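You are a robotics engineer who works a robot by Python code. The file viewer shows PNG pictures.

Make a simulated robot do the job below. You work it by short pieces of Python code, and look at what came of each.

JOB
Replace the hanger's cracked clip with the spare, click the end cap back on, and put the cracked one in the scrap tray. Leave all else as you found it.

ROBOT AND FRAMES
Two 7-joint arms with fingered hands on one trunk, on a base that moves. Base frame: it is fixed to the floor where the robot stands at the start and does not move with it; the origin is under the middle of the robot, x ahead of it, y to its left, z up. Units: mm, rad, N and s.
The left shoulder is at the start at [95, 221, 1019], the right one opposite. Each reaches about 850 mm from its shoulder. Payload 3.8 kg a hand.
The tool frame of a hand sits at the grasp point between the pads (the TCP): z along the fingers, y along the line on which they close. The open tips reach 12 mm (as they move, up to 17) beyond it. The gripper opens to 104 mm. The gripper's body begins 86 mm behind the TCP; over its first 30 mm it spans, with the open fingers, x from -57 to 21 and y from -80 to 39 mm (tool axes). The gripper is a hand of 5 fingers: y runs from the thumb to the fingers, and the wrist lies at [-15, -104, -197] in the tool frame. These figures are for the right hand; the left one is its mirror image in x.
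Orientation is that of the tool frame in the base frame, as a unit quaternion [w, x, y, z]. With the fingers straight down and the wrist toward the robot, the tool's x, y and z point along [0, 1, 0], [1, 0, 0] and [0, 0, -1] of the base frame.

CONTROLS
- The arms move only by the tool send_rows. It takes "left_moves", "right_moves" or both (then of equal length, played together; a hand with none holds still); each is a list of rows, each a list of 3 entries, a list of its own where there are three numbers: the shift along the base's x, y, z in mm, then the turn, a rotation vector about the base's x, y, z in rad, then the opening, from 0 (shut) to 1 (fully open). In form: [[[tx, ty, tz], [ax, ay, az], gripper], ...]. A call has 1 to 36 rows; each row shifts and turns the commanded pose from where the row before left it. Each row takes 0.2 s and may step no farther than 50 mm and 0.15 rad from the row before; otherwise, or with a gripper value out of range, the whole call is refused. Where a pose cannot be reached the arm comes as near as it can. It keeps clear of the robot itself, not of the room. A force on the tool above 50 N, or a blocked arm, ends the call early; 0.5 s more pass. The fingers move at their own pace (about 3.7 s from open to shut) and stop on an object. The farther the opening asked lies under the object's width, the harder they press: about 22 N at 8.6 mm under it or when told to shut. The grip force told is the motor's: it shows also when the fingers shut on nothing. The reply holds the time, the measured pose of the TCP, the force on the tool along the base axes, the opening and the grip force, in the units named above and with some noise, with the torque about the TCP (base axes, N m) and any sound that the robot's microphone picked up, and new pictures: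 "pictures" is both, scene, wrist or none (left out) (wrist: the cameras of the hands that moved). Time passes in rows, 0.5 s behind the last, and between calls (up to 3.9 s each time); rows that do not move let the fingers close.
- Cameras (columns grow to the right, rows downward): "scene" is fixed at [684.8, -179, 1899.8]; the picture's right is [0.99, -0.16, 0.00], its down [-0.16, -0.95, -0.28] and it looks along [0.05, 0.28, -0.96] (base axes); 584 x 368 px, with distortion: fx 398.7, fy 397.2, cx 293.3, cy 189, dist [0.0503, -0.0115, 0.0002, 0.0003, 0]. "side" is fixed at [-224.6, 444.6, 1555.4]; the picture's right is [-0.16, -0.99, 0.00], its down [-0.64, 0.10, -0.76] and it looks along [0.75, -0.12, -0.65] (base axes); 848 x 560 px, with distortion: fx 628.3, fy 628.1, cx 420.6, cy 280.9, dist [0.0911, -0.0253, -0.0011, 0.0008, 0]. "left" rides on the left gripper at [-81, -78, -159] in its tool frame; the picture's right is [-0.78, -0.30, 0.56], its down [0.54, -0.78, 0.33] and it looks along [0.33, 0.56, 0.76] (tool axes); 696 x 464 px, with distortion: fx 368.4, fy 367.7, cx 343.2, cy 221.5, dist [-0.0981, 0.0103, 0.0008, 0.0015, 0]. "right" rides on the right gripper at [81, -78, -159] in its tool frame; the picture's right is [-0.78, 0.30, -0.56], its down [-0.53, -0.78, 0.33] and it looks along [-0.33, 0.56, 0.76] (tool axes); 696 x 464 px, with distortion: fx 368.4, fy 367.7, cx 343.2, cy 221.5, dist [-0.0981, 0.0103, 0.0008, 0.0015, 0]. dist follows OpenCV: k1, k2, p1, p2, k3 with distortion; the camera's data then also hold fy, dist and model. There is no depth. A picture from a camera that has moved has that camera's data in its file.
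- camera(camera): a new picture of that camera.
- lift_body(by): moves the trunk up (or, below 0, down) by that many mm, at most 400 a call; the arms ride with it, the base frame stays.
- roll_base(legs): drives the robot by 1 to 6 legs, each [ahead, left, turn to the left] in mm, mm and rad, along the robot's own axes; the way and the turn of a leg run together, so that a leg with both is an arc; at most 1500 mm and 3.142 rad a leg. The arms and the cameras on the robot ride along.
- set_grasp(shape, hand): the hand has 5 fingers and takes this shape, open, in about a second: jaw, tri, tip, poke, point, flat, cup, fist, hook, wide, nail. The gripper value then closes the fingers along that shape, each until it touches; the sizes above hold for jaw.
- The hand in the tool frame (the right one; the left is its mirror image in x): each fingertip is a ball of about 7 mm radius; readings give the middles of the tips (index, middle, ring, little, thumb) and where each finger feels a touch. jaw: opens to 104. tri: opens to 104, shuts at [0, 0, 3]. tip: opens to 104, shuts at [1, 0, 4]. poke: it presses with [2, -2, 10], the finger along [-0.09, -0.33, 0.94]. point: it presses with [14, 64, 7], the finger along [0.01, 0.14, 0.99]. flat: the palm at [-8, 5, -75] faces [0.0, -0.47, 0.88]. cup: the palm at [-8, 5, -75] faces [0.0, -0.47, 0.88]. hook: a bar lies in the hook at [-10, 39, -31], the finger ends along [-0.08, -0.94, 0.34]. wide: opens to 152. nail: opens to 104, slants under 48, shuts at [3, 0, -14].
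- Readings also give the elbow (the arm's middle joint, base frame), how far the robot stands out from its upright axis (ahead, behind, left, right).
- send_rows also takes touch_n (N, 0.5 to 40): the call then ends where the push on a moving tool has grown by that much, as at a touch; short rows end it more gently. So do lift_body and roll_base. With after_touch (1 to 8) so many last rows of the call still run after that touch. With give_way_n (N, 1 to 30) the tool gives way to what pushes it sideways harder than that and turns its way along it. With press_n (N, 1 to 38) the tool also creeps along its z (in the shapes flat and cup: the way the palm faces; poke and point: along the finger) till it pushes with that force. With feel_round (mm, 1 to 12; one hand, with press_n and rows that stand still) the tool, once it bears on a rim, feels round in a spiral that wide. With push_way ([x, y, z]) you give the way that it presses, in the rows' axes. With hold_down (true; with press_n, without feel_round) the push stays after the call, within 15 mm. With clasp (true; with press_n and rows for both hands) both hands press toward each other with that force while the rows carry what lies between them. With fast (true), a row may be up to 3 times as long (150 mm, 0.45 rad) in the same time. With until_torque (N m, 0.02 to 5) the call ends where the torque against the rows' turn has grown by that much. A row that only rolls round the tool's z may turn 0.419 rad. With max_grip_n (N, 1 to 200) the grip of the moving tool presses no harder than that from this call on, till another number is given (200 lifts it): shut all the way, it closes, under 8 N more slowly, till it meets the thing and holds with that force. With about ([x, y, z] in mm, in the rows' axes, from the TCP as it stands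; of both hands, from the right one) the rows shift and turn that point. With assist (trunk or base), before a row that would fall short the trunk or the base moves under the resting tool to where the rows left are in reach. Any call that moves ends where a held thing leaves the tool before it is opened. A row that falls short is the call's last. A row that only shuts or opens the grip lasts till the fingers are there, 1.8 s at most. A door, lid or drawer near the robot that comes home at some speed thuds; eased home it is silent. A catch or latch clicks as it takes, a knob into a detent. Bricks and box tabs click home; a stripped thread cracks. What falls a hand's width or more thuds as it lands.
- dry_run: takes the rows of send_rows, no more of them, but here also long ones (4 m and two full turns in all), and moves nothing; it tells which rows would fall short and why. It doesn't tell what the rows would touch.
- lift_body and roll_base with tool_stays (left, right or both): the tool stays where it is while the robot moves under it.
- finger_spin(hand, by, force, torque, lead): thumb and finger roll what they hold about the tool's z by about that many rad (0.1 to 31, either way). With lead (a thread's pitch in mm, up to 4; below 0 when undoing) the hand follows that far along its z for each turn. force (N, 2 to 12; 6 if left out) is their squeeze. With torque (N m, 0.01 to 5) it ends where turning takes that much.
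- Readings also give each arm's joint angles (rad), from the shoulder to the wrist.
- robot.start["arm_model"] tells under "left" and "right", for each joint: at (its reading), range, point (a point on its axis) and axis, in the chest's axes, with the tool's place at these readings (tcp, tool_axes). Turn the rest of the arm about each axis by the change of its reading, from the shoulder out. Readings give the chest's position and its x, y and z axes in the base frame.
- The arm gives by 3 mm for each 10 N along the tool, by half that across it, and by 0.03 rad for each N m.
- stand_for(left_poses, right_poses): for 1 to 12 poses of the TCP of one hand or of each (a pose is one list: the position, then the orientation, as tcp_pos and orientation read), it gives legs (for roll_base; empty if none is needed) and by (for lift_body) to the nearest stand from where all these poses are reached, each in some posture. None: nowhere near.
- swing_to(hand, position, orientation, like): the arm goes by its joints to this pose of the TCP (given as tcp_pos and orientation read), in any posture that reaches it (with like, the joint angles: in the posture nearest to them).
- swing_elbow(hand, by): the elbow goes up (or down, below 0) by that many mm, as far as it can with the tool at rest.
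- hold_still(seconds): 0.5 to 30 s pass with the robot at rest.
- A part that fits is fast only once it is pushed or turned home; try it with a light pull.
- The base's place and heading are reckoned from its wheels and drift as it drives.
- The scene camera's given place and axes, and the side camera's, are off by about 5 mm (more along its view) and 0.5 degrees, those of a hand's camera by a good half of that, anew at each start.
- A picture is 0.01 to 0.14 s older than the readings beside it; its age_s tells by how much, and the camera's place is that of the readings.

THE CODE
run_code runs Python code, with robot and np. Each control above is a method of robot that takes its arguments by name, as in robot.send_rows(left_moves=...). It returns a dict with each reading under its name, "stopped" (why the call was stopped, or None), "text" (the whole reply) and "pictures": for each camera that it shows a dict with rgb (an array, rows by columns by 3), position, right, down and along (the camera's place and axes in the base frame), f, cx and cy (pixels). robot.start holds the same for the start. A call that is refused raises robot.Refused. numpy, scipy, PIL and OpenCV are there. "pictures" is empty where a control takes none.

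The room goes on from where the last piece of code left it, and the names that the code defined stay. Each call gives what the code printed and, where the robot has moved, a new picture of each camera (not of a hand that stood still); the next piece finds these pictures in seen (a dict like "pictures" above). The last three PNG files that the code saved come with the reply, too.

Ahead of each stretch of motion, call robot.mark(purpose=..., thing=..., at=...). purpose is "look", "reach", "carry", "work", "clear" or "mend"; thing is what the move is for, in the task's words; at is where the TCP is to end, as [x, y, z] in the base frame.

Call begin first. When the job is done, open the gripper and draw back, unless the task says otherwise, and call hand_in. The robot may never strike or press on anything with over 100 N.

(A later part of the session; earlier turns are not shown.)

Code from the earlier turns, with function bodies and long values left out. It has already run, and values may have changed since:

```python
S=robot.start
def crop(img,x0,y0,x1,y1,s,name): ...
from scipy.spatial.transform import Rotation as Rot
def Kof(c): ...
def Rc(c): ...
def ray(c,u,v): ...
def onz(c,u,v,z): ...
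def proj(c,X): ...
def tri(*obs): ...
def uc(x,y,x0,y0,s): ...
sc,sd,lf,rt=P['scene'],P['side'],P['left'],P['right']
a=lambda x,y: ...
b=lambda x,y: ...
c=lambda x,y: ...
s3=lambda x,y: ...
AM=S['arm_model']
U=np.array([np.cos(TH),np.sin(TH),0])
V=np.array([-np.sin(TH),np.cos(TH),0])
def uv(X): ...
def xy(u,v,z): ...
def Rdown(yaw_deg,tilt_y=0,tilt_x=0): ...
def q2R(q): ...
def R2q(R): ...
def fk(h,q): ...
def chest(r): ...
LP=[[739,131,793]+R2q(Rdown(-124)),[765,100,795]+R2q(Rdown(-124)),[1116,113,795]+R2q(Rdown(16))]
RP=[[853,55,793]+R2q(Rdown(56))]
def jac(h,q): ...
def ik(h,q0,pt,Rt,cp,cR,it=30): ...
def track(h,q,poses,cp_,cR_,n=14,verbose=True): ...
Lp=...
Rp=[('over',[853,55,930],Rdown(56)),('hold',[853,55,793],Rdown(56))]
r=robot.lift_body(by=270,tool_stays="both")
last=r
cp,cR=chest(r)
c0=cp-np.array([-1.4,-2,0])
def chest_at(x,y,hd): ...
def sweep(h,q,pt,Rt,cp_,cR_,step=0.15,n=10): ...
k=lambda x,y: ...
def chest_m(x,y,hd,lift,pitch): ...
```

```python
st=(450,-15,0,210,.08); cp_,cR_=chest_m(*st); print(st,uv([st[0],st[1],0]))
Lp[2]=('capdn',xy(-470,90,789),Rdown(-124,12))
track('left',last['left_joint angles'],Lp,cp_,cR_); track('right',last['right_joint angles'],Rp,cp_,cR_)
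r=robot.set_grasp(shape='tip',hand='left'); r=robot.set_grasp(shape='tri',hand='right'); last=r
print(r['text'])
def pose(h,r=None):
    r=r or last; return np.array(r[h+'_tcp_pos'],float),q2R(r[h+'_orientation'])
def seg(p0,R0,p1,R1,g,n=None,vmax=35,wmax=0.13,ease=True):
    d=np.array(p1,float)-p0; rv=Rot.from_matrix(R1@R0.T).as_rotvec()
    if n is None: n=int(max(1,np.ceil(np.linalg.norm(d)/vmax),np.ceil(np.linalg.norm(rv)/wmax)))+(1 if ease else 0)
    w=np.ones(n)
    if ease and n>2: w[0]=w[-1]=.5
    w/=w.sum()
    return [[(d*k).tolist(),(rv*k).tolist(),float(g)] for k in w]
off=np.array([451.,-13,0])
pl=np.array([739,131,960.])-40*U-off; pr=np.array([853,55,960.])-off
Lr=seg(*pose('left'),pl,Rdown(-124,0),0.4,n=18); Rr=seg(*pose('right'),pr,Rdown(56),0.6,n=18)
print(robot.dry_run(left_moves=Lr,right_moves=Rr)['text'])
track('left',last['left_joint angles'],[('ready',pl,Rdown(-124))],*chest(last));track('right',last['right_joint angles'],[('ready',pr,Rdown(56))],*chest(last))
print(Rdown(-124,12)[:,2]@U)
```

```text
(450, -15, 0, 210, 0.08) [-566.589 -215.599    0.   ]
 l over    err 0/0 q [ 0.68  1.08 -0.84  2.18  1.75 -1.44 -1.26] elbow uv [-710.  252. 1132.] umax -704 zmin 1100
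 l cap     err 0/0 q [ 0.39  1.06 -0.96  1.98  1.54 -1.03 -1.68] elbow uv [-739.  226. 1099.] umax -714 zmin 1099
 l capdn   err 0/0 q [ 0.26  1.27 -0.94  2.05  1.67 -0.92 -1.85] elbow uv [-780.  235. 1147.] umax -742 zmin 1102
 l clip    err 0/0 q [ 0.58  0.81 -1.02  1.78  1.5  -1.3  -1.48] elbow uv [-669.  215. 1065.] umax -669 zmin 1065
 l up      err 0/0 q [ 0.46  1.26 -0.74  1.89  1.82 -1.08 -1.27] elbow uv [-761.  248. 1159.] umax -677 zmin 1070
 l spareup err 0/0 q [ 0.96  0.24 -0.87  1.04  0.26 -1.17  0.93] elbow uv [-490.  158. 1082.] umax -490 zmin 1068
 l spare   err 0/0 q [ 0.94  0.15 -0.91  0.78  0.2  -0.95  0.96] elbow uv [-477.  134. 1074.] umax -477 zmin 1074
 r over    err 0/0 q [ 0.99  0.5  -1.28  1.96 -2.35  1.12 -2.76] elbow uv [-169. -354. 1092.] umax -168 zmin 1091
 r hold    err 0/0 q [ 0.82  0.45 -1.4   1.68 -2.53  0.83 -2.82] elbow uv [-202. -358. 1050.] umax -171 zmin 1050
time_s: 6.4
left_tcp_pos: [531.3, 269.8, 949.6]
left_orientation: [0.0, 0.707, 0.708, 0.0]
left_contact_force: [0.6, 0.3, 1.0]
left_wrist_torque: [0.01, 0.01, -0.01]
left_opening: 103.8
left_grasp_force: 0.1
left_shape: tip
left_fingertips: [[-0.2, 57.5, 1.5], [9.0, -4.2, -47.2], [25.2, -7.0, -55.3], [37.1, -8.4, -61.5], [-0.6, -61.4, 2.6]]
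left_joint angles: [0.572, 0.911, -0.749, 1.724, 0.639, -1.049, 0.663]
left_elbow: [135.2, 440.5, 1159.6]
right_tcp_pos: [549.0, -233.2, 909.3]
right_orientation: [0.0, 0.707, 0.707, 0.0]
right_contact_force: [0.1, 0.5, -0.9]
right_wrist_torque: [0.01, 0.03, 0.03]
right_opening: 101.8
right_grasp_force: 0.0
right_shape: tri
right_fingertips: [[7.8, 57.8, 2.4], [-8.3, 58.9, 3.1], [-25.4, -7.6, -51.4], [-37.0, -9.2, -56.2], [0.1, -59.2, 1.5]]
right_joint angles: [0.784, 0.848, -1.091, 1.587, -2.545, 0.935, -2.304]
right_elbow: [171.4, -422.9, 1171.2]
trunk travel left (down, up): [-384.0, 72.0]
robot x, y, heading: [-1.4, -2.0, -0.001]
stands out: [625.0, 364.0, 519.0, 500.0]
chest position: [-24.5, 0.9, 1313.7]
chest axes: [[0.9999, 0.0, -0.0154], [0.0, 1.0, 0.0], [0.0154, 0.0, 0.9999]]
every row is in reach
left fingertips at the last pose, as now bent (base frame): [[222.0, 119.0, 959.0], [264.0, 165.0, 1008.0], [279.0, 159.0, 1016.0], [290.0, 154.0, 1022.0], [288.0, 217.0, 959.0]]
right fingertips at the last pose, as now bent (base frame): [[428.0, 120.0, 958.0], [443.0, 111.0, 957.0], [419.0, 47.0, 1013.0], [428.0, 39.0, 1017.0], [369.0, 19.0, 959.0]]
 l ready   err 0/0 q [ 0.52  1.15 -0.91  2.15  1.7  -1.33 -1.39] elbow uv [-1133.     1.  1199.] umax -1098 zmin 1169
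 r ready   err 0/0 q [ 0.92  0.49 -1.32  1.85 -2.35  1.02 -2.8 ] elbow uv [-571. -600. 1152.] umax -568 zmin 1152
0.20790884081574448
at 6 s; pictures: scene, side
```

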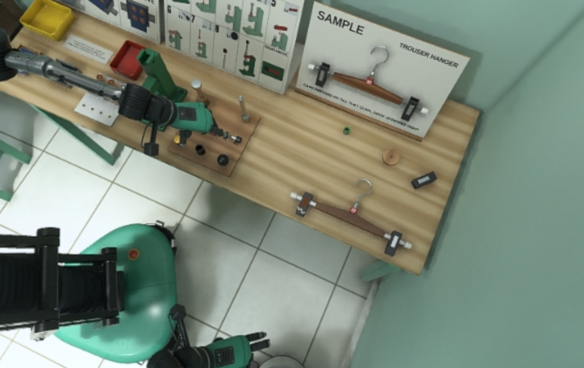

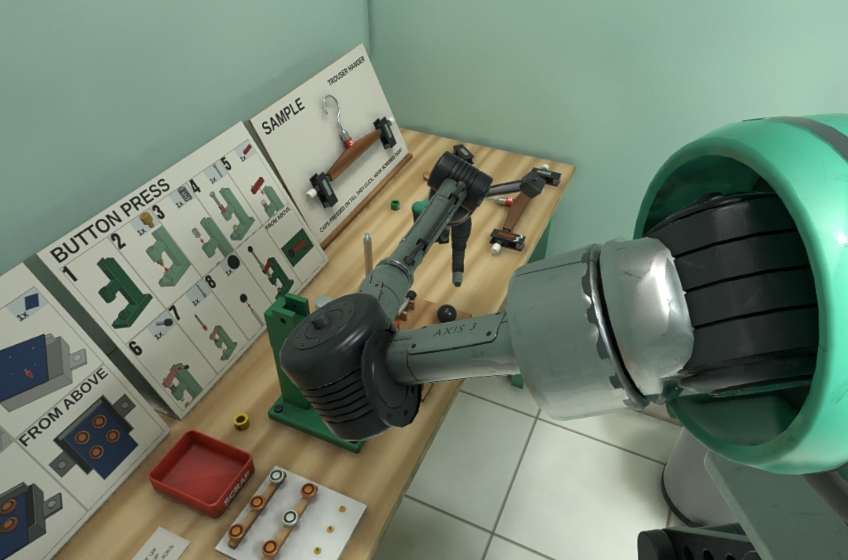

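```python
def show(r,hs=('left','right')):
    global last
    last=r
    print('t',r.get('time_s'),'stopped',r['stopped'])
    for h in hs:
        p,R=pose(h,r)
        print(h,'p',p,'uv',np.round(uv(p),1),'yaw %.2f'%np.degrees(np.arctan2(R[1,1],R[0,1])),'zaxis(u,v) %.4f %.4f'%(R[:,2]@U,R[:,2]@V))
        F=np.array(r[h+'_contact_force']);T=np.array(r[h+'_wrist_torque'])
        print('   F uvz',np.round([F@U,F@V,F[2]],1),'T',np.round([T@U,T@V,T[2]],2),'open',r[h+'_opening'],'grip',r[h+'_grasp_force'],'elbow uv',np.round(uv(r[h+'_elbow'])),'q',r[h+'_joint angles'])
        print('   tips',r[h+'_fingertips'])
    known=set(S.keys())
    for k_,v_ in r.items():
        if k_ not in known: print('  ',k_,':',v_)
    print('base',r['robot x, y, heading'],'chest',r['chest position'],r['chest axes'][0])
robot.mark(purpose="reach",thing="hanger",at=[853,55,960])
r=robot.send_rows(left_moves=Lr,right_moves=Rr); show(r)
```

```text
t 10.4 stopped None
left p [255.4 168.1 960.2] uv [-830.1 -171.2  960.2] yaw -124.19 zaxis(u,v) -0.0011 0.0038
   F uvz [ 0.3 -0.3  0.3] T [ 0.01 -0.01  0.03] open 41.3 grip 0.1 elbow uv [-1132.    -4.  1198.] q [0.485, 1.143, -0.869, 2.147, 1.693, -1.351, -1.393]
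   tips [[1.0, 27.3, 3.9], [9.0, -4.2, -47.2], [25.2, -7.0, -55.3], [37.2, -8.6, -62.2], [-0.1, -29.8, 3.3]]
right p [404.9  67.2 961.4] uv [-649.7 -172.2  961.4] yaw 56.17 zaxis(u,v) 0.0012 -0.0038
   F uvz [-0.4  0.4 -0.4] T [-0.04  0.02 -0.02] open 62.9 grip 0.1 elbow uv [-570. -600. 1155.] q [0.934, 0.483, -1.326, 1.833, -2.34, 1.018, -2.812]
   tips [[8.9, 38.2, 4.6], [-9.1, 38.9, 4.0], [-24.8, -6.8, -55.3], [-36.9, -9.1, -61.6], [0.6, -39.1, 3.6]]
   left joints allow a turn about the tool's z of : [2.967, -1.222]
   right joints allow a turn about the tool's z of : [6.283, -0.175]
base [-1.4, -2.0, -0.001] chest [-25.6, 0.4, 1313.8] [0.9999, 0.0, -0.0151]
at 10 s; pictures: scene, right, left, side
```

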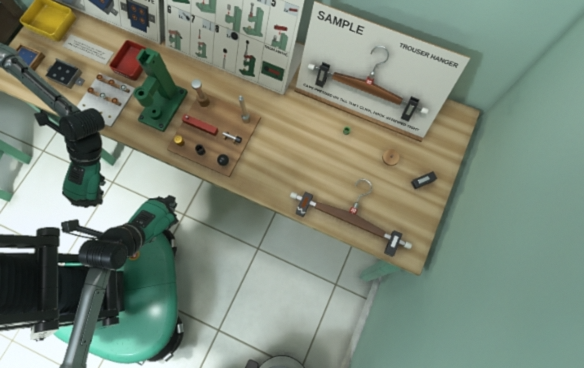

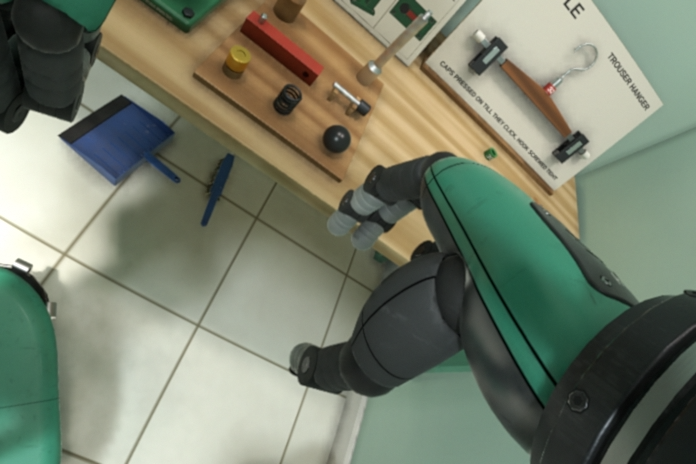

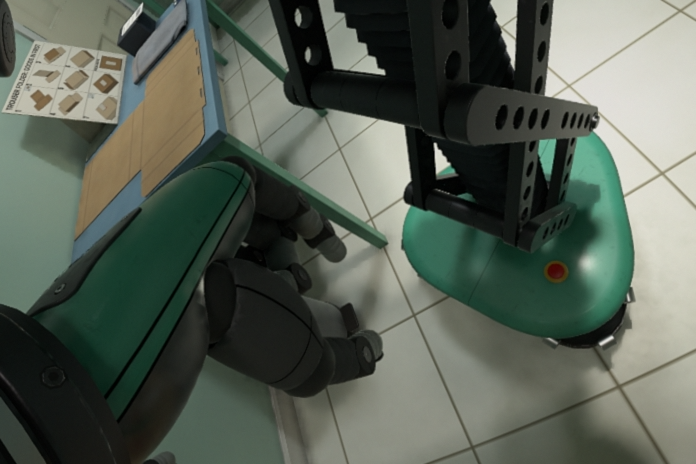

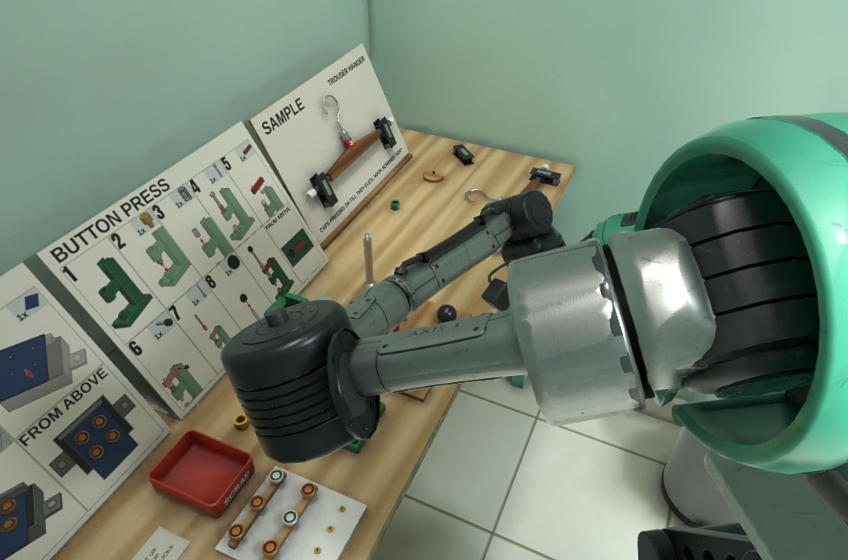

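```python
P1=dict(seen)
print('brush',onz(P1['right'],204,225,0),onz(P1['right'],230,155,0),'pan',onz(P1['right'],178,181,0),onz(P1['right'],114,184,0),onz(P1['right'],59,135,0))
print('knee L hub',tri((P1['left'],462,113),(sc,50,231)),'R hub',tri((P1['left'],295,87),(sc,46,328)))
print('wheel',onz(P1['right'],25,263,40),onz(P1['right'],55,310,40),onz(P1['left'],633,297,40),onz(P1['left'],607,345,40),onz(P1['left'],403,245,40))
crop(P1['side']['rgb'],420,130,500,200,12,'c1.png')
crop(P1['scene']['rgb'],400,160,450,200,20,'c2.png')
```

```text
brush [607.753 427.504   0.   ] [717.13  688.173   0.   ] pan [536.301 574.659   0.   ] [353.053 552.814   0.   ] [205.146 698.58    0.   ]
knee L hub (array([ 90.47 , 114.78 , 855.562]), [0.5, 0.5]) R hub (array([  89.44 , -126.111,  855.859]), [4.0, 4.0])
wheel [149.676 315.436  40.   ] [215.175 196.875  40.   ] [ 29.545 282.305  40.   ] [161.394 277.6    40.   ] [ 162.905 -351.641   40.   ]
at 10 s; pictures: c1.png, c2.png
```

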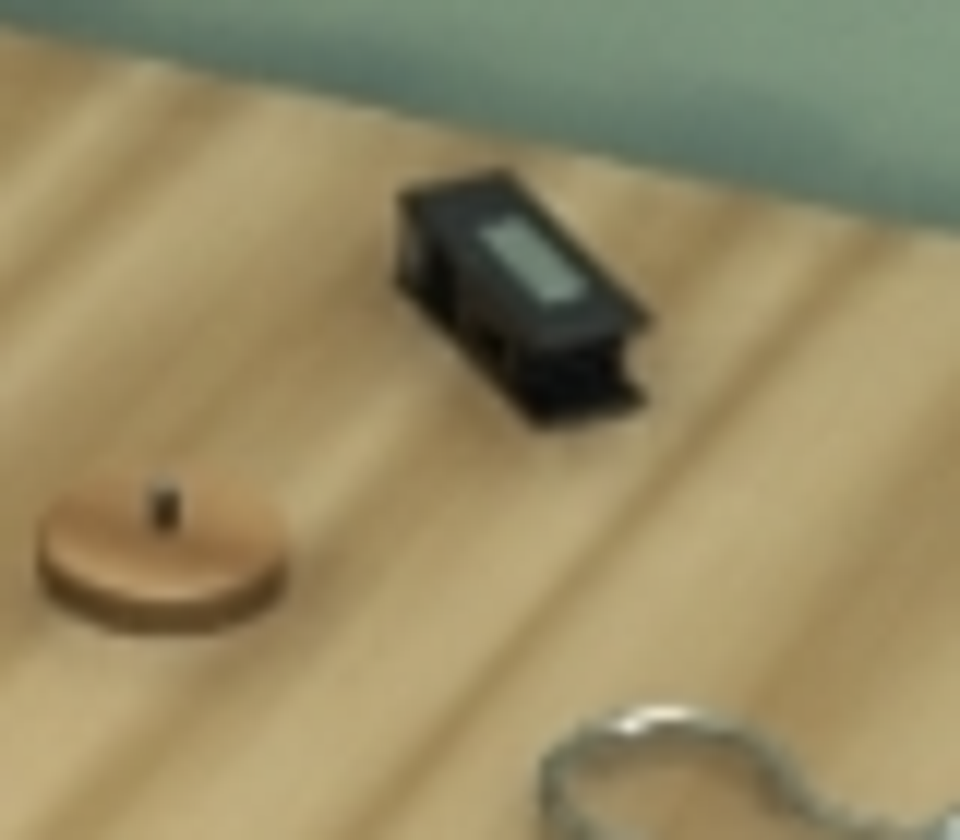

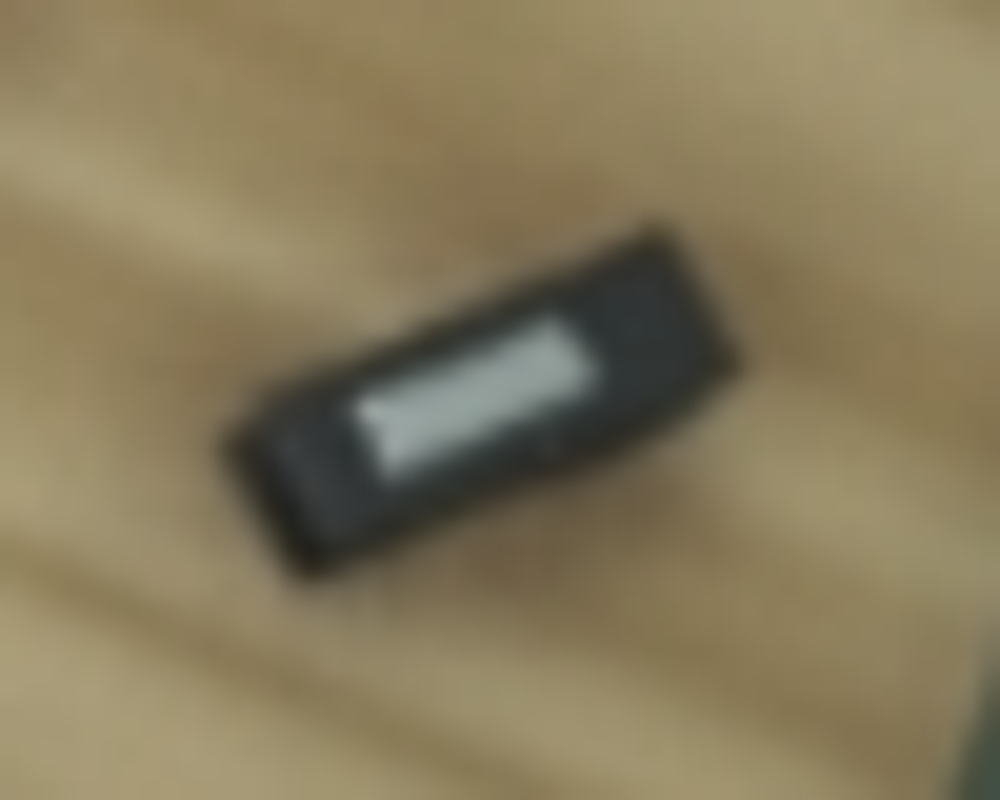

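```python
robot.mark(purpose="reach",thing="hanger",at=[855,60,960])
r=robot.roll_base(legs=[[452,-6,0]]); show(r)
```

```text
t 18.4 stopped stopped in leg 1: the robot was blocked (the scanner: something stands in the base's way); the commanded pose is now the measured one
left p [674.  165.4 960.6] uv [-480.3   58.8  960.6] yaw -123.35 zaxis(u,v) -0.0031 0.0032
   F uvz [1.2 0.8 0. ] T [0.01 0.03 0.03] open 41.3 grip 0.0 elbow uv [-788.  226. 1196.] q [0.487, 1.145, -0.869, 2.147, 1.695, -1.351, -1.391]
   tips [[1.0, 27.3, 3.9], [9.0, -4.2, -47.2], [25.2, -7.0, -55.3], [37.2, -8.6, -62.2], [-0.1, -29.8, 3.3]]
right p [824.   67.  961.4] uv [-300.9   60.1  961.4] yaw 56.54 zaxis(u,v) -0.0007 -0.0044
   F uvz [-1.2  0.2  0. ] T [ 0.    0.   -0.02] open 62.9 grip 0.0 elbow uv [-216. -367. 1157.] q [0.932, 0.485, -1.326, 1.834, -2.342, 1.016, -2.808]
   tips [[8.9, 38.2, 4.6], [-9.1, 38.9, 4.0], [-24.8, -6.8, -55.3], [-36.9, -9.1, -61.6], [0.6, -39.1, 3.6]]
   stops so far : 1
   stopped in leg 1 : the robot was blocked (the scanner: something stands in the base's way); the commanded pose is now the measured one
base [420.6, -5.5, 0.011] chest [395.6, -5.1, 1315.9] [0.9998, 0.0096, -0.015]
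at 18 s; pictures: scene, right, left, side
```

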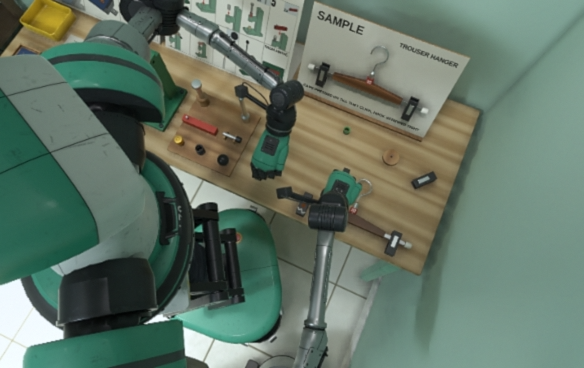

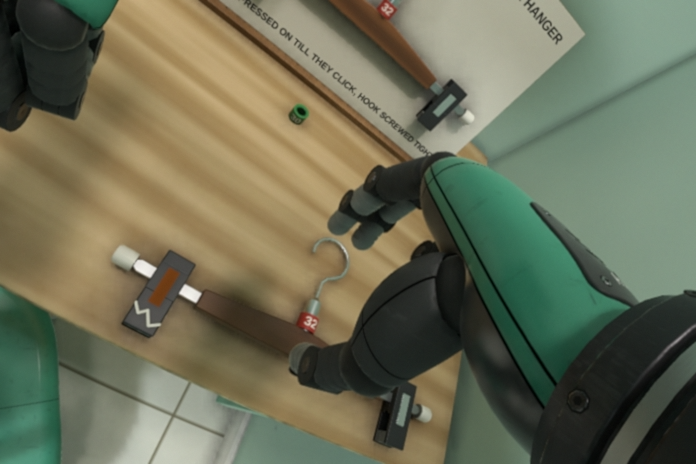

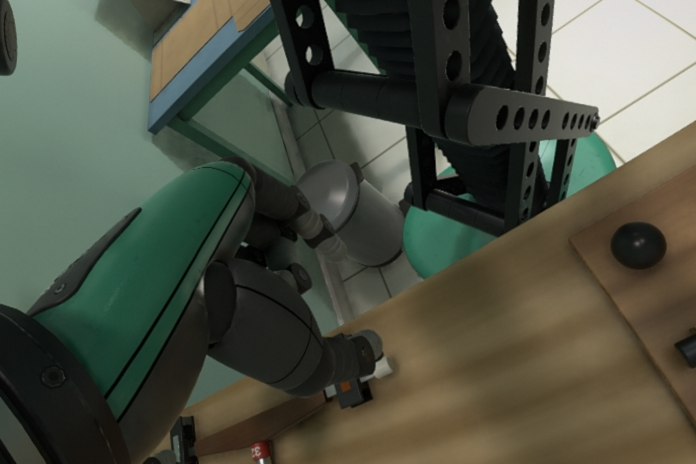

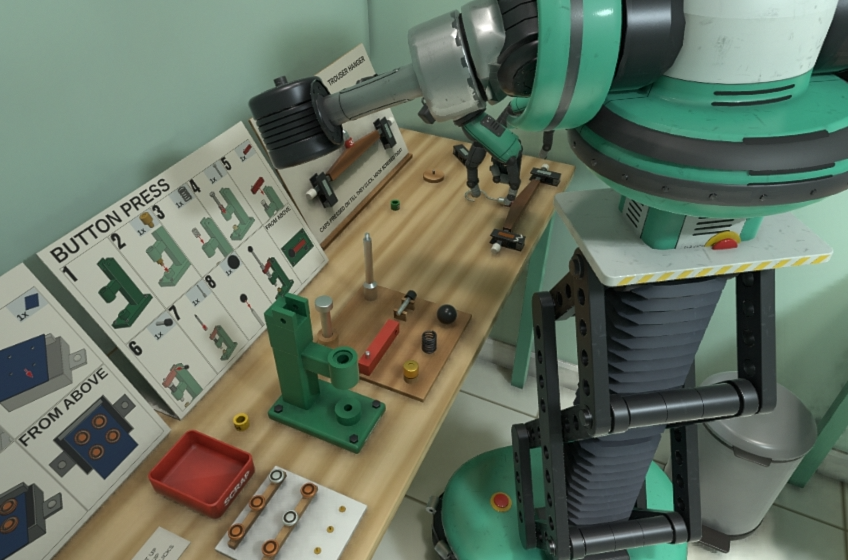

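```python
P2=dict(seen)
print(P2['scene']['position'],P2['side']['position'])
crop(P2['right']['rgb'],100,230,240,350,8,'c1.png')
crop(P2['left']['rgb'],300,330,420,420,9,'c2.png')
im=np.vstack([P1['scene']['rgb'][300:368,220:340],P2['scene']['rgb'][300:368,220:340]]); crop(im,0,0,120,136,7,'c3.png')
```

```text
[ 684.8 -179.  1899.8] [-224.6  444.6 1555.4]
at 18 s; pictures: c1.png, c2.png, c3.png
```

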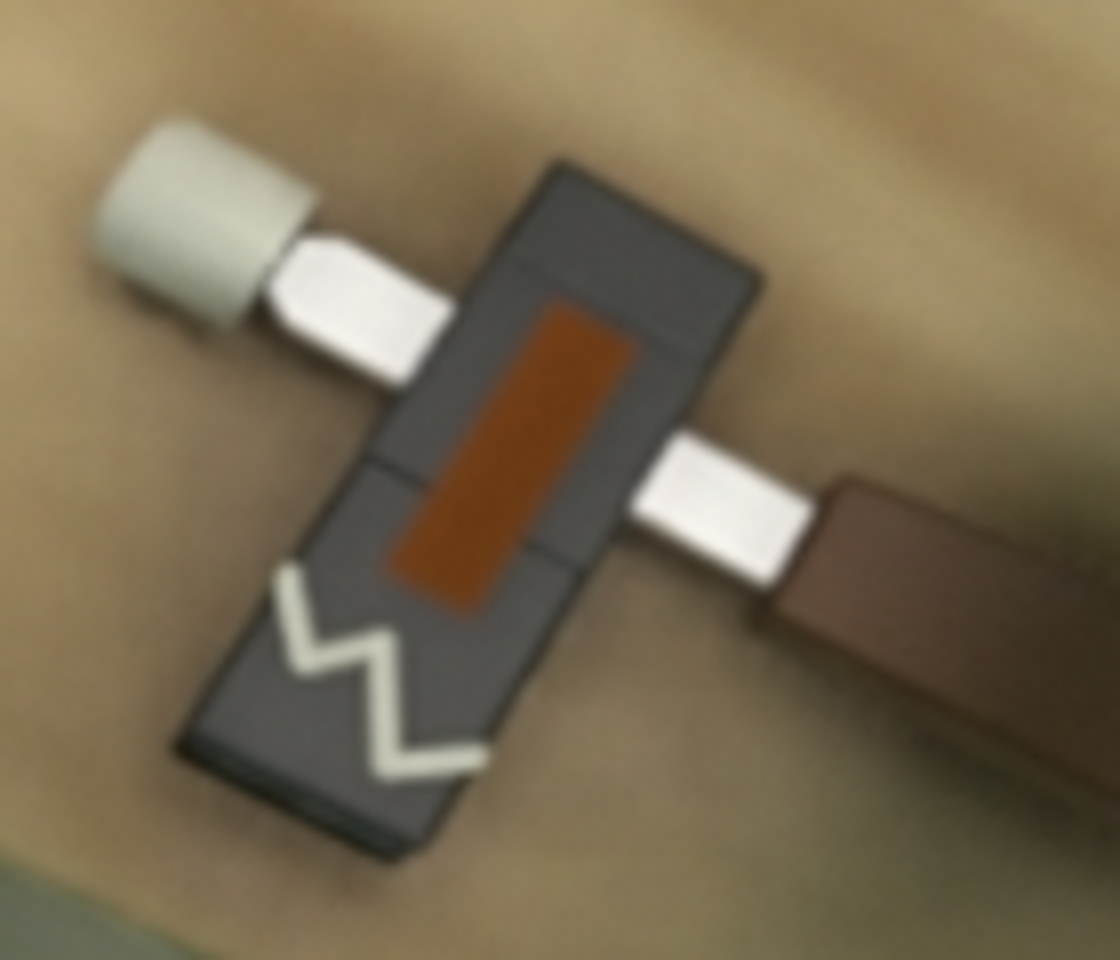

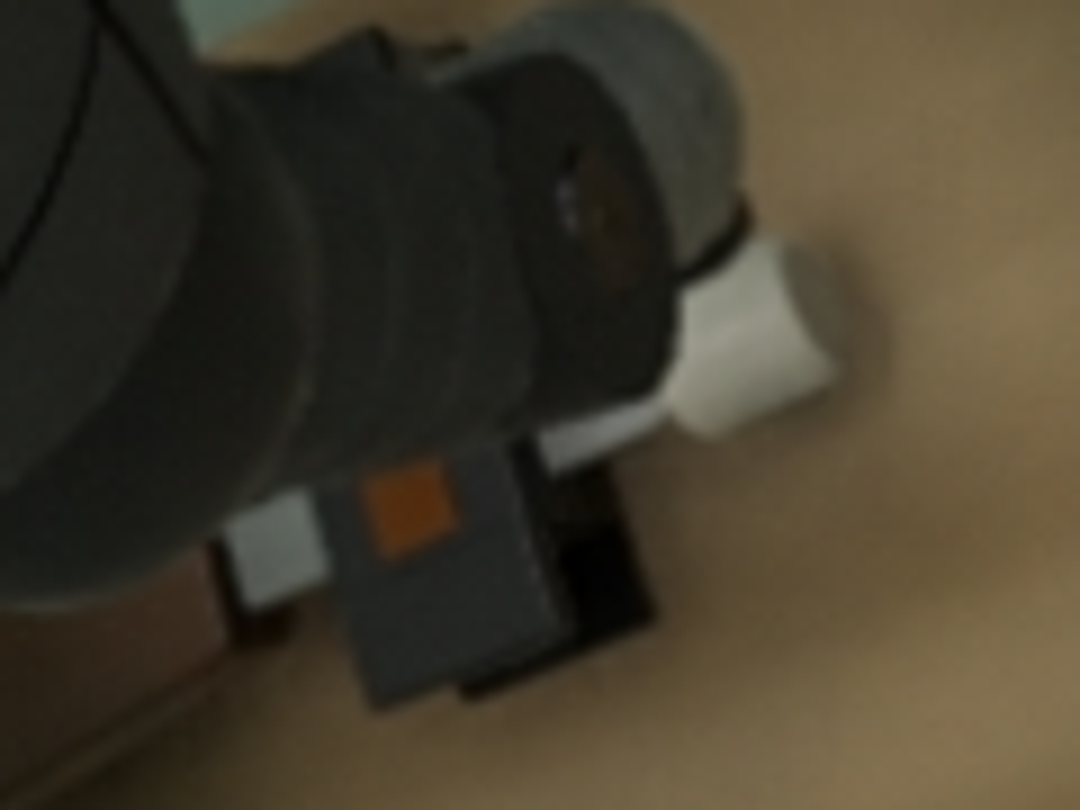

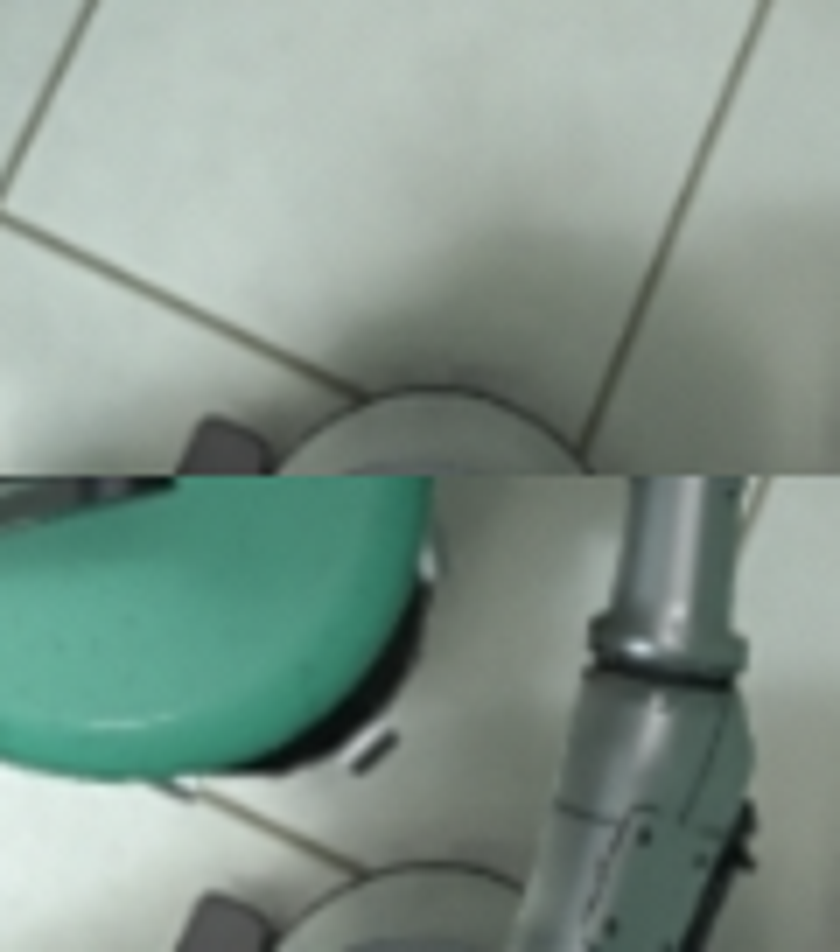

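```python
a2=lambda x,y:(P2['right'],*uc(x,y,100,230,8)); b2=lambda x,y:(P2['left'],*uc(x,y,300,330,9))
def pt_(n,*o):
    X,e=tri(*o); print(n,X,np.round(uv(X),1),e); return X
pt_('h-out',a2(560,157),b2(565,640))
pt_('h-in',a2(767,277),b2(375,713))
pt_('or-out',a2(560,295),b2(462,532))
pt_('or-in',a2(640,343),b2(383,562))
pt_('cap',a2(203,222),b2(750,338))
pt_('wood',a2(845,472),b2(228,648))
pt_('red',(P2['right'],309,323),(P2['left'],261,451))
for n,p in dict(ho=(560,157),hi=(767,277),jo=(185,728),ji=(425,838)).items(): print(n,np.round(uv(onz(*a2(*p),802)),1))
for n,p in dict(b1=(345,236),b2=(458,303),b3=(400,388),b4=(285,322),b5=(683,428),b6=(818,508),b7=(768,588),b8=(628,508),t1=(303,237),t2=(266,292)).items(): print(n,np.round(uv(onz(*a2(*p),793)),1))
for n,p in dict(c1=(180,115),c2=(320,192),c3=(225,332),c4=(88,245)).items(): print(n,np.round(uv(onz(*a2(*p),791)),1))
print('farcap',uv(onz(P2['right'],423,414,791)),'corner',uv(onz(P2['right'],445,462,779)),'edge',uv(onz(P2['right'],0,284,779)),uv(onz(P2['right'],370,458,779)))
print('green',uv(onz(P2['right'],299,114,787)),uv([930.6,309,788]),'cap0',uv([738.6,131,792]),'far0',uv([1027,-63.7,793]),'spare0',uv([1116,113,801]))
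crop(P2['right']['rgb'],180,230,460,464,4,'c1.png')
```

```text
h-out [773.436 132.192 803.833] [-379.2   86.3  803.8] [0.9, 0.9]
h-in [793.339 118.277 804.512] [-354.9   85.8  804.5] [0.6, 0.6]
or-out [772.069 117.033 805.351] [-371.9   72.9  805.4] [0.5, 0.5]
or-in [779.626 111.444 806.584] [-362.5   72.5  806.6] [0.7, 0.7]
cap [739.937 128.792 793.574] [-405.2   64.9  793.6] [0.6, 0.6]
wood [801.051  97.556 801.222] [-337.    72.8  801.2] [0.9, 0.9]
red [899.188  56.204 794.196] [-232.4   92.9  794.2] [0.1, 0.1]
ho [-379.7   86.2  802. ]
hi [-355.1   86.1  802. ]
jo [-380.1   19.9  802. ]
ji [-355.8   20.8  802. ]
b1 [-393.4   70.4  793. ]
b2 [-380.2   70.1  793. ]
b3 [-380.4   59.6  793. ]
b4 [-393.5   59.8  793. ]
b5 [-353.8   70.1  793. ]
b6 [-337.1   69.6  793. ]
b7 [-337.6   59.5  793. ]
b8 [-354.4   60.   793. ]
t1 [-396.7   68.2  793. ]
t2 [-396.6   61.5  793. ]
c1 [-413.7   73.4  791. ]
c2 [-398.    73.7  791. ]
c3 [-397.8   56.5  791. ]
c4 [-413.5   57.4  791. ]
farcap [-59.105  63.102 791.   ] corner [  2.058  26.047 779.   ] edge [-469.113    4.859  779.   ] [-107.604    2.036  779.   ]
green [-343.642  320.801  787.   ] [-346.521  320.612  788.   ] cap0 [-407.494   65.994  792.   ] far0 [-59.53  64.03 793.  ] spare0 [-83.528 260.417 801.   ]
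at 18 s; pictures: c1.png
```

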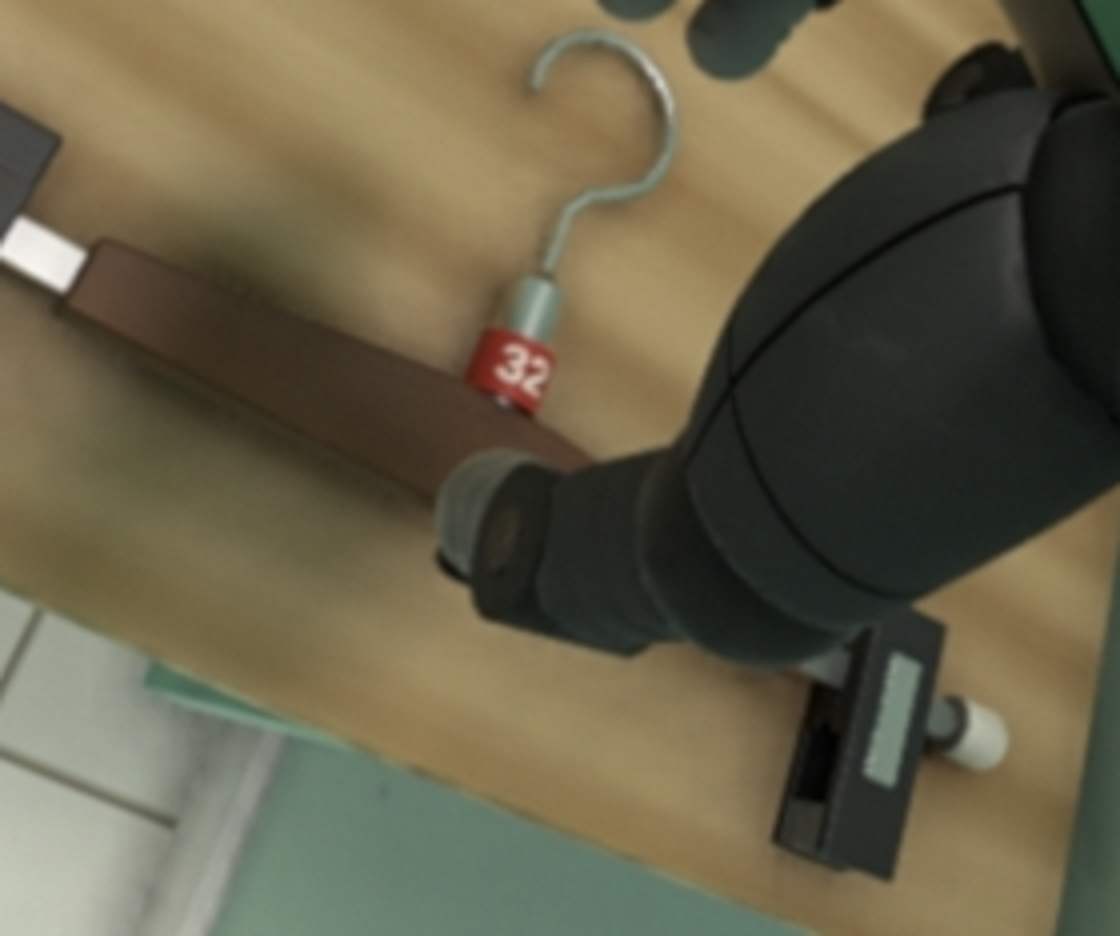

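```python
p,R=pose('left')
rows=seg(p,R,xy(-400,200,880),Rdown(-90),.5,n=1)+seg(xy(-400,200,880),Rdown(-90),xy(-82,260,798),Rdown(16),.5,n=2)
print(robot.dry_run(left_moves=rows)['text'])
Lp=[('cap',xy(-405,65,797),Rdown(-124,0)),('capdn',xy(-460,100,794),Rdown(-124,0)),('clip',xy(-367,53,798),Rdown(-124)),('off',xy(-430,53,798),Rdown(-124)),('up',xy(-400,200,830),Rdown(-90)),('spareup',[1117,112,850],Rdown(16)),('spare',[1117,112,798],Rdown(16)),('spareup',[1117,112,850],Rdown(16)),('up',xy(-400,200,850),Rdown(-90)),('off',xy(-430,53,798),Rdown(-124)),('clip',xy(-367,53,798),Rdown(-124))]
for lift,pitch in [(190,.02),(190,.1),(160,.02),(160,.13)]:
    cp_,cR_=chest_m(420.6,-5.5,0.6,lift,pitch); print(lift,pitch)
    track('left',last['left_joint angles'],Lp,cp_,cR_); track('right',last['right_joint angles'],Rp[1:],cp_,cR_)
```

```text
left hand would fall short: row 3 (row 3: the arm is stretched; short by 46.0 mm and 0.262 rad; the last pose is in reach with the trunk moved by -200.0 mm; with assist the robot looks for a place from which the rows are in reach)
left fingertips at the last pose, as now bent (base frame): [[1144.0, 120.0, 795.0], [1111.0, 120.0, 846.0], [1104.0, 134.0, 854.0], [1098.0, 145.0, 861.0], [1089.0, 104.0, 796.0]]
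190 0.02
 l cap     err 0/0 q [ 0.56  0.81 -0.98  1.75  1.55 -1.37 -1.52] elbow uv [-712.  201. 1055.] umax -712 zmin 1055
 l capdn   err 0/0 q [ 0.47  1.   -0.94  1.82  1.62 -1.33 -1.63] elbow uv [-761.  213. 1081.] umax -715 zmin 1056
 l clip    err 0/0 q [ 0.63  0.69 -1.01  1.64  1.52 -1.4  -1.49] elbow uv [-675.  191. 1045.] umax -675 zmin 1045
 l off     err 0/0 q [ 0.5   0.88 -0.98  1.85  1.54 -1.33 -1.49] elbow uv [-734.  204. 1061.] umax -680 zmin 1045
 l up      err 0/0 q [ 0.51  1.03 -0.78  1.64  1.71 -1.18 -1.31] elbow uv [-759.  222. 1095.] umax -737 zmin 1064
 l spareup err 0/0 q [ 1.12 -0.01 -0.89  0.47  0.31 -0.93  0.83] elbow uv [-470.   98. 1118.] umax -470 zmin 1059
 l spare   err 11/11 q [ 1.11 -0.07 -1.    0.27  0.36 -0.75  0.87] elbow uv [-462.   79. 1115.] umax -443 zmin 1115
 l spareup err 0/10 q [ 1.16  0.01 -1.08  0.46  0.47 -0.91  0.88] elbow uv [-469.  103. 1125.] umax -443 zmin 1117
 l up      err 0/0 q [ 0.7   1.12 -1.    1.69  1.82 -1.11 -1.3 ] elbow uv [-760.  237. 1127.] umax -513 zmin 1082
 l off     err 0/0 q [ 0.66  0.94 -1.18  1.85  1.62 -1.23 -1.49] elbow uv [-725.  221. 1084.] umax -725 zmin 1084
 l clip    err 0/0 q [ 0.76  0.74 -1.18  1.64  1.62 -1.3  -1.49] elbow uv [-669.  208. 1068.] umax -669 zmin 1068
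 r hold    err 0/0 q [ 0.85  0.44 -1.38  1.59 -2.37  0.8  -2.92] elbow uv [-230. -361. 1052.] umax -214 zmin 1052
190 0.1
 l cap     err 0/0 q [ 0.58  0.86 -0.96  1.84  1.52 -1.36 -1.48] elbow uv [-711.  214. 1051.] umax -711 zmin 1051
 l capdn   err 0/0 q [ 0.48  1.06 -0.9   1.91  1.61 -1.3  -1.6 ] elbow uv [-760.  226. 1083.] umax -714 zmin 1053
 l clip    err 0/0 q [ 0.65  0.73 -0.98  1.74  1.49 -1.39 -1.45] elbow uv [-675.  204. 1038.] umax -675 zmin 1038
 l off     err 0/0 q [ 0.52  0.93 -0.95  1.94  1.52 -1.31 -1.45] elbow uv [-732.  216. 1059.] umax -679 zmin 1039
 l up      err 0/0 q [ 0.51  1.09 -0.74  1.75  1.71 -1.14 -1.29] elbow uv [-761.  234. 1099.] umax -736 zmin 1063
 l spareup err 0/0 q [ 1.07  0.11 -0.85  0.8   0.24 -1.09  0.88] elbow uv [-484.  132. 1080.] umax -484 zmin 1046
 l spare   err 0/0 q [ 1.08  0.02 -0.87  0.56  0.22 -0.91  0.89] elbow uv [-469.  111. 1081.] umax -469 zmin 1079
 l spareup err 0/0 q [ 1.07  0.11 -0.85  0.8   0.24 -1.08  0.88] elbow uv [-484.  132. 1080.] umax -471 zmin 1079
 l up      err 0/0 q [ 0.54  1.13 -0.74  1.79  1.74 -1.16 -1.26] elbow uv [-764.  238. 1109.] umax -518 zmin 1044
 l off     err 0/0 q [ 0.53  0.93 -0.96  1.94  1.52 -1.31 -1.45] elbow uv [-732.  218. 1060.] umax -732 zmin 1060
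 l clip    err 0/0 q [ 0.65  0.74 -0.99  1.74  1.5  -1.38 -1.45] elbow uv [-674.  205. 1040.] umax -674 zmin 1040
 r hold    err 0/0 q [ 0.88  0.47 -1.36  1.68 -2.44  0.85 -2.87] elbow uv [-215. -361. 1040.] umax -206 zmin 1040
160 0.02
 l cap     err 0/0 q [ 0.59  0.84 -0.96  1.81  1.58 -1.41 -1.46] elbow uv [-714.  208. 1034.] umax -714 zmin 1034
 l capdn   err 0/0 q [ 0.49  1.04 -0.91  1.89  1.66 -1.36 -1.58] elbow uv [-766.  219. 1063.] umax -718 zmin 1036
 l clip    err 0/0 q [ 0.65  0.72 -0.99  1.71  1.54 -1.43 -1.44] elbow uv [-677.  198. 1023.] umax -677 zmin 1023
 l off     err 0/0 q [ 0.53  0.92 -0.96  1.92  1.57 -1.37 -1.44] elbow uv [-736.  211. 1040.] umax -681 zmin 1024
 l up      err 0/0 q [ 0.54  1.07 -0.76  1.7   1.73 -1.21 -1.26] elbow uv [-764.  227. 1076.] umax -740 zmin 1044
 l spareup err 0/0 q [ 1.12  0.05 -0.91  0.62  0.34 -1.04  0.84] elbow uv [-479.  114. 1088.] umax -479 zmin 1040
 l spare   err 1/1 q [ 1.18 -0.12 -0.92  0.19  0.35 -0.77  0.8 ] elbow uv [-450.   73. 1106.] umax -450 zmin 1087
 l spareup err 0/0 q [ 1.12  0.05 -0.92  0.62  0.34 -1.04  0.84] elbow uv [-479.  114. 1088.] umax -449 zmin 1088
 l up      err 0/0 q [ 0.56  1.09 -0.76  1.74  1.75 -1.23 -1.23] elbow uv [-766.  230. 1084.] umax -517 zmin 1039
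 l off     err 0/0 q [ 0.54  0.92 -0.96  1.92  1.57 -1.36 -1.44] elbow uv [-736.  211. 1041.] umax -736 zmin 1041
 l clip    err 0/0 q [ 0.66  0.72 -0.99  1.71  1.55 -1.43 -1.44] elbow uv [-677.  199. 1024.] umax -677 zmin 1024
 r hold    err 0/0 q [ 0.88  0.46 -1.36  1.66 -2.34  0.87 -2.9 ] elbow uv [-222. -363. 1031.] umax -214 zmin 1031
160 0.13
 l cap     err 0/0 q [ 0.61  0.91 -0.92  1.95  1.55 -1.39 -1.41] elbow uv [-712.  225. 1029.] umax -712 zmin 1029
 l capdn   err 0/0 q [ 0.5   1.12 -0.86  2.02  1.65 -1.32 -1.55] elbow uv [-763.  236. 1067.] umax -716 zmin 1031
 l clip    err 0/0 q [ 0.68  0.77 -0.95  1.85  1.52 -1.42 -1.37] elbow uv [-675.  216. 1014.] umax -675 zmin 1014
 l off     err 0/0 q [ 0.55  0.98 -0.91  2.05  1.55 -1.34 -1.39] elbow uv [-733.  227. 1038.] umax -679 zmin 1015
 l up      err 0/0 q [ 0.54  1.16 -0.7   1.84  1.75 -1.16 -1.23] elbow uv [-766.  243. 1084.] umax -737 zmin 1042
 l spareup err 0/0 q [ 1.1   0.17 -0.86  0.96  0.28 -1.2   0.89] elbow uv [-488.  152. 1048.] umax -488 zmin 1022
 l spare   err 0/0 q [ 1.07  0.13 -0.89  0.82  0.24 -1.06  0.92] elbow uv [-483.  137. 1040.] umax -483 zmin 1040
 l spareup err 0/0 q [ 1.1   0.17 -0.86  0.96  0.28 -1.2   0.89] elbow uv [-488.  152. 1048.] umax -484 zmin 1041
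 l up      err 0/0 q [ 0.57  1.19 -0.7   1.87  1.78 -1.18 -1.2 ] elbow uv [-768.  247. 1093.] umax -520 zmin 1021
 l off     err 0/0 q [ 0.56  0.98 -0.92  2.05  1.55 -1.34 -1.39] elbow uv [-733.  228. 1039.] umax -733 zmin 1039
 l clip    err 0/0 q [ 0.69  0.78 -0.96  1.85  1.52 -1.42 -1.37] elbow uv [-675.  217. 1016.] umax -675 zmin 1016
 r hold    err 0/0 q [ 0.93  0.5  -1.33  1.79 -2.43  0.93 -2.84] elbow uv [-202. -362. 1014.] umax -202 zmin 1014
at 18 s; pictures: scene, side
```

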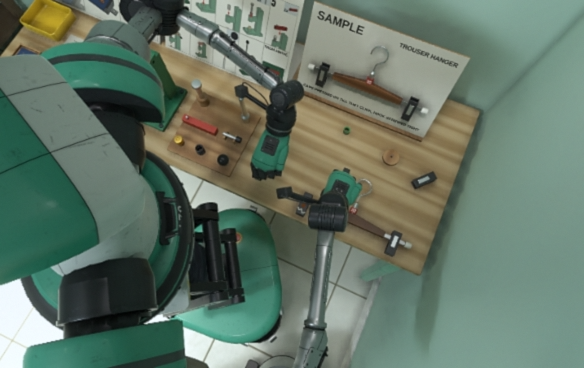

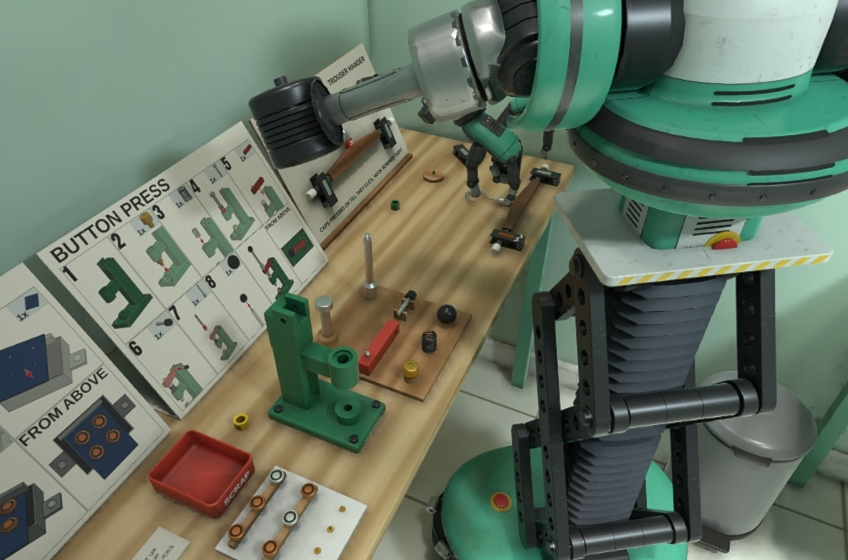

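```python
for dx,tx in [(20,0),(10,0),(-10,0),(-20,0),(-30,0),(-45,0),(-60,0),(0,-6)]:
    tgt=xy(-82,260,798)+[dx,0,0]
    rows=seg(p,R,xy(-400,200,880),Rdown(-90),.5,n=1)+seg(xy(-400,200,880),Rdown(-90),tgt,Rdown(16,0,tx),.5,n=2)
    print(dx,tx,robot.dry_run(left_moves=rows)['text'].split('\n')[0][:230])
print(Rdown(16,0,-6)[:,2])
LP=[list(xy(-405,65,797))+R2q(Rdown(-124)),list(xy(-367,53,798))+R2q(Rdown(-124)),[1125,113,798]+R2q(Rdown(16))]
print(robot.stand_for(left_poses=LP,right_poses=RP)['text'])
```

```text
20 0 left hand would fall short: row 3 (row 3: the arm is stretched; short by 65.0 mm and 0.332 rad; the last pose is in reach with the trunk moved by -200.0 mm; with assist the robot looks for a place from which the rows are in reach)
10 0 left hand would fall short: row 3 (row 3: the arm is stretched; short by 55.0 mm and 0.297 rad; the last pose is in reach with the trunk moved by -200.0 mm; with assist the robot looks for a place from which the rows are in reach)
-10 0 left hand would fall short: row 3 (row 3: the arm is stretched; short by 37.0 mm and 0.209 rad; the last pose is in reach with the trunk moved by -150.0 mm; with assist the robot looks for a place from which the rows are in reach)
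-20 0 left hand would fall short: row 3 (row 3: the arm is stretched; short by 29.0 mm and 0.175 rad; the last pose is in reach with the trunk moved by -150.0 mm; with assist the robot looks for a place from which the rows are in reach)
-30 0 left hand would fall short: row 3 (row 3: the arm is stretched; short by 20.0 mm and 0.122 rad; the last pose is in reach with the trunk moved by -150.0 mm; with assist the robot looks for a place from which the rows are in reach)
-45 0 left hand would fall short: row 3 (row 3: the arm is stretched; short by 8.0 mm and 0.052 rad; the last pose is in reach with the trunk moved by -100.0 mm; with assist the robot looks for a place from which the rows are in reach)
-60 0 every row is in reach
0 -6 left hand would fall short: row 3 (row 3: the arm is stretched; short by 36.0 mm and 0.209 rad; the last pose is in reach with the trunk moved by -150.0 mm; with assist the robot looks for a place from which the rows are in reach)
[ 0.1    0.029 -0.995]
legs: []
by: -300.0
at 18 s; pictures: scene, side
```

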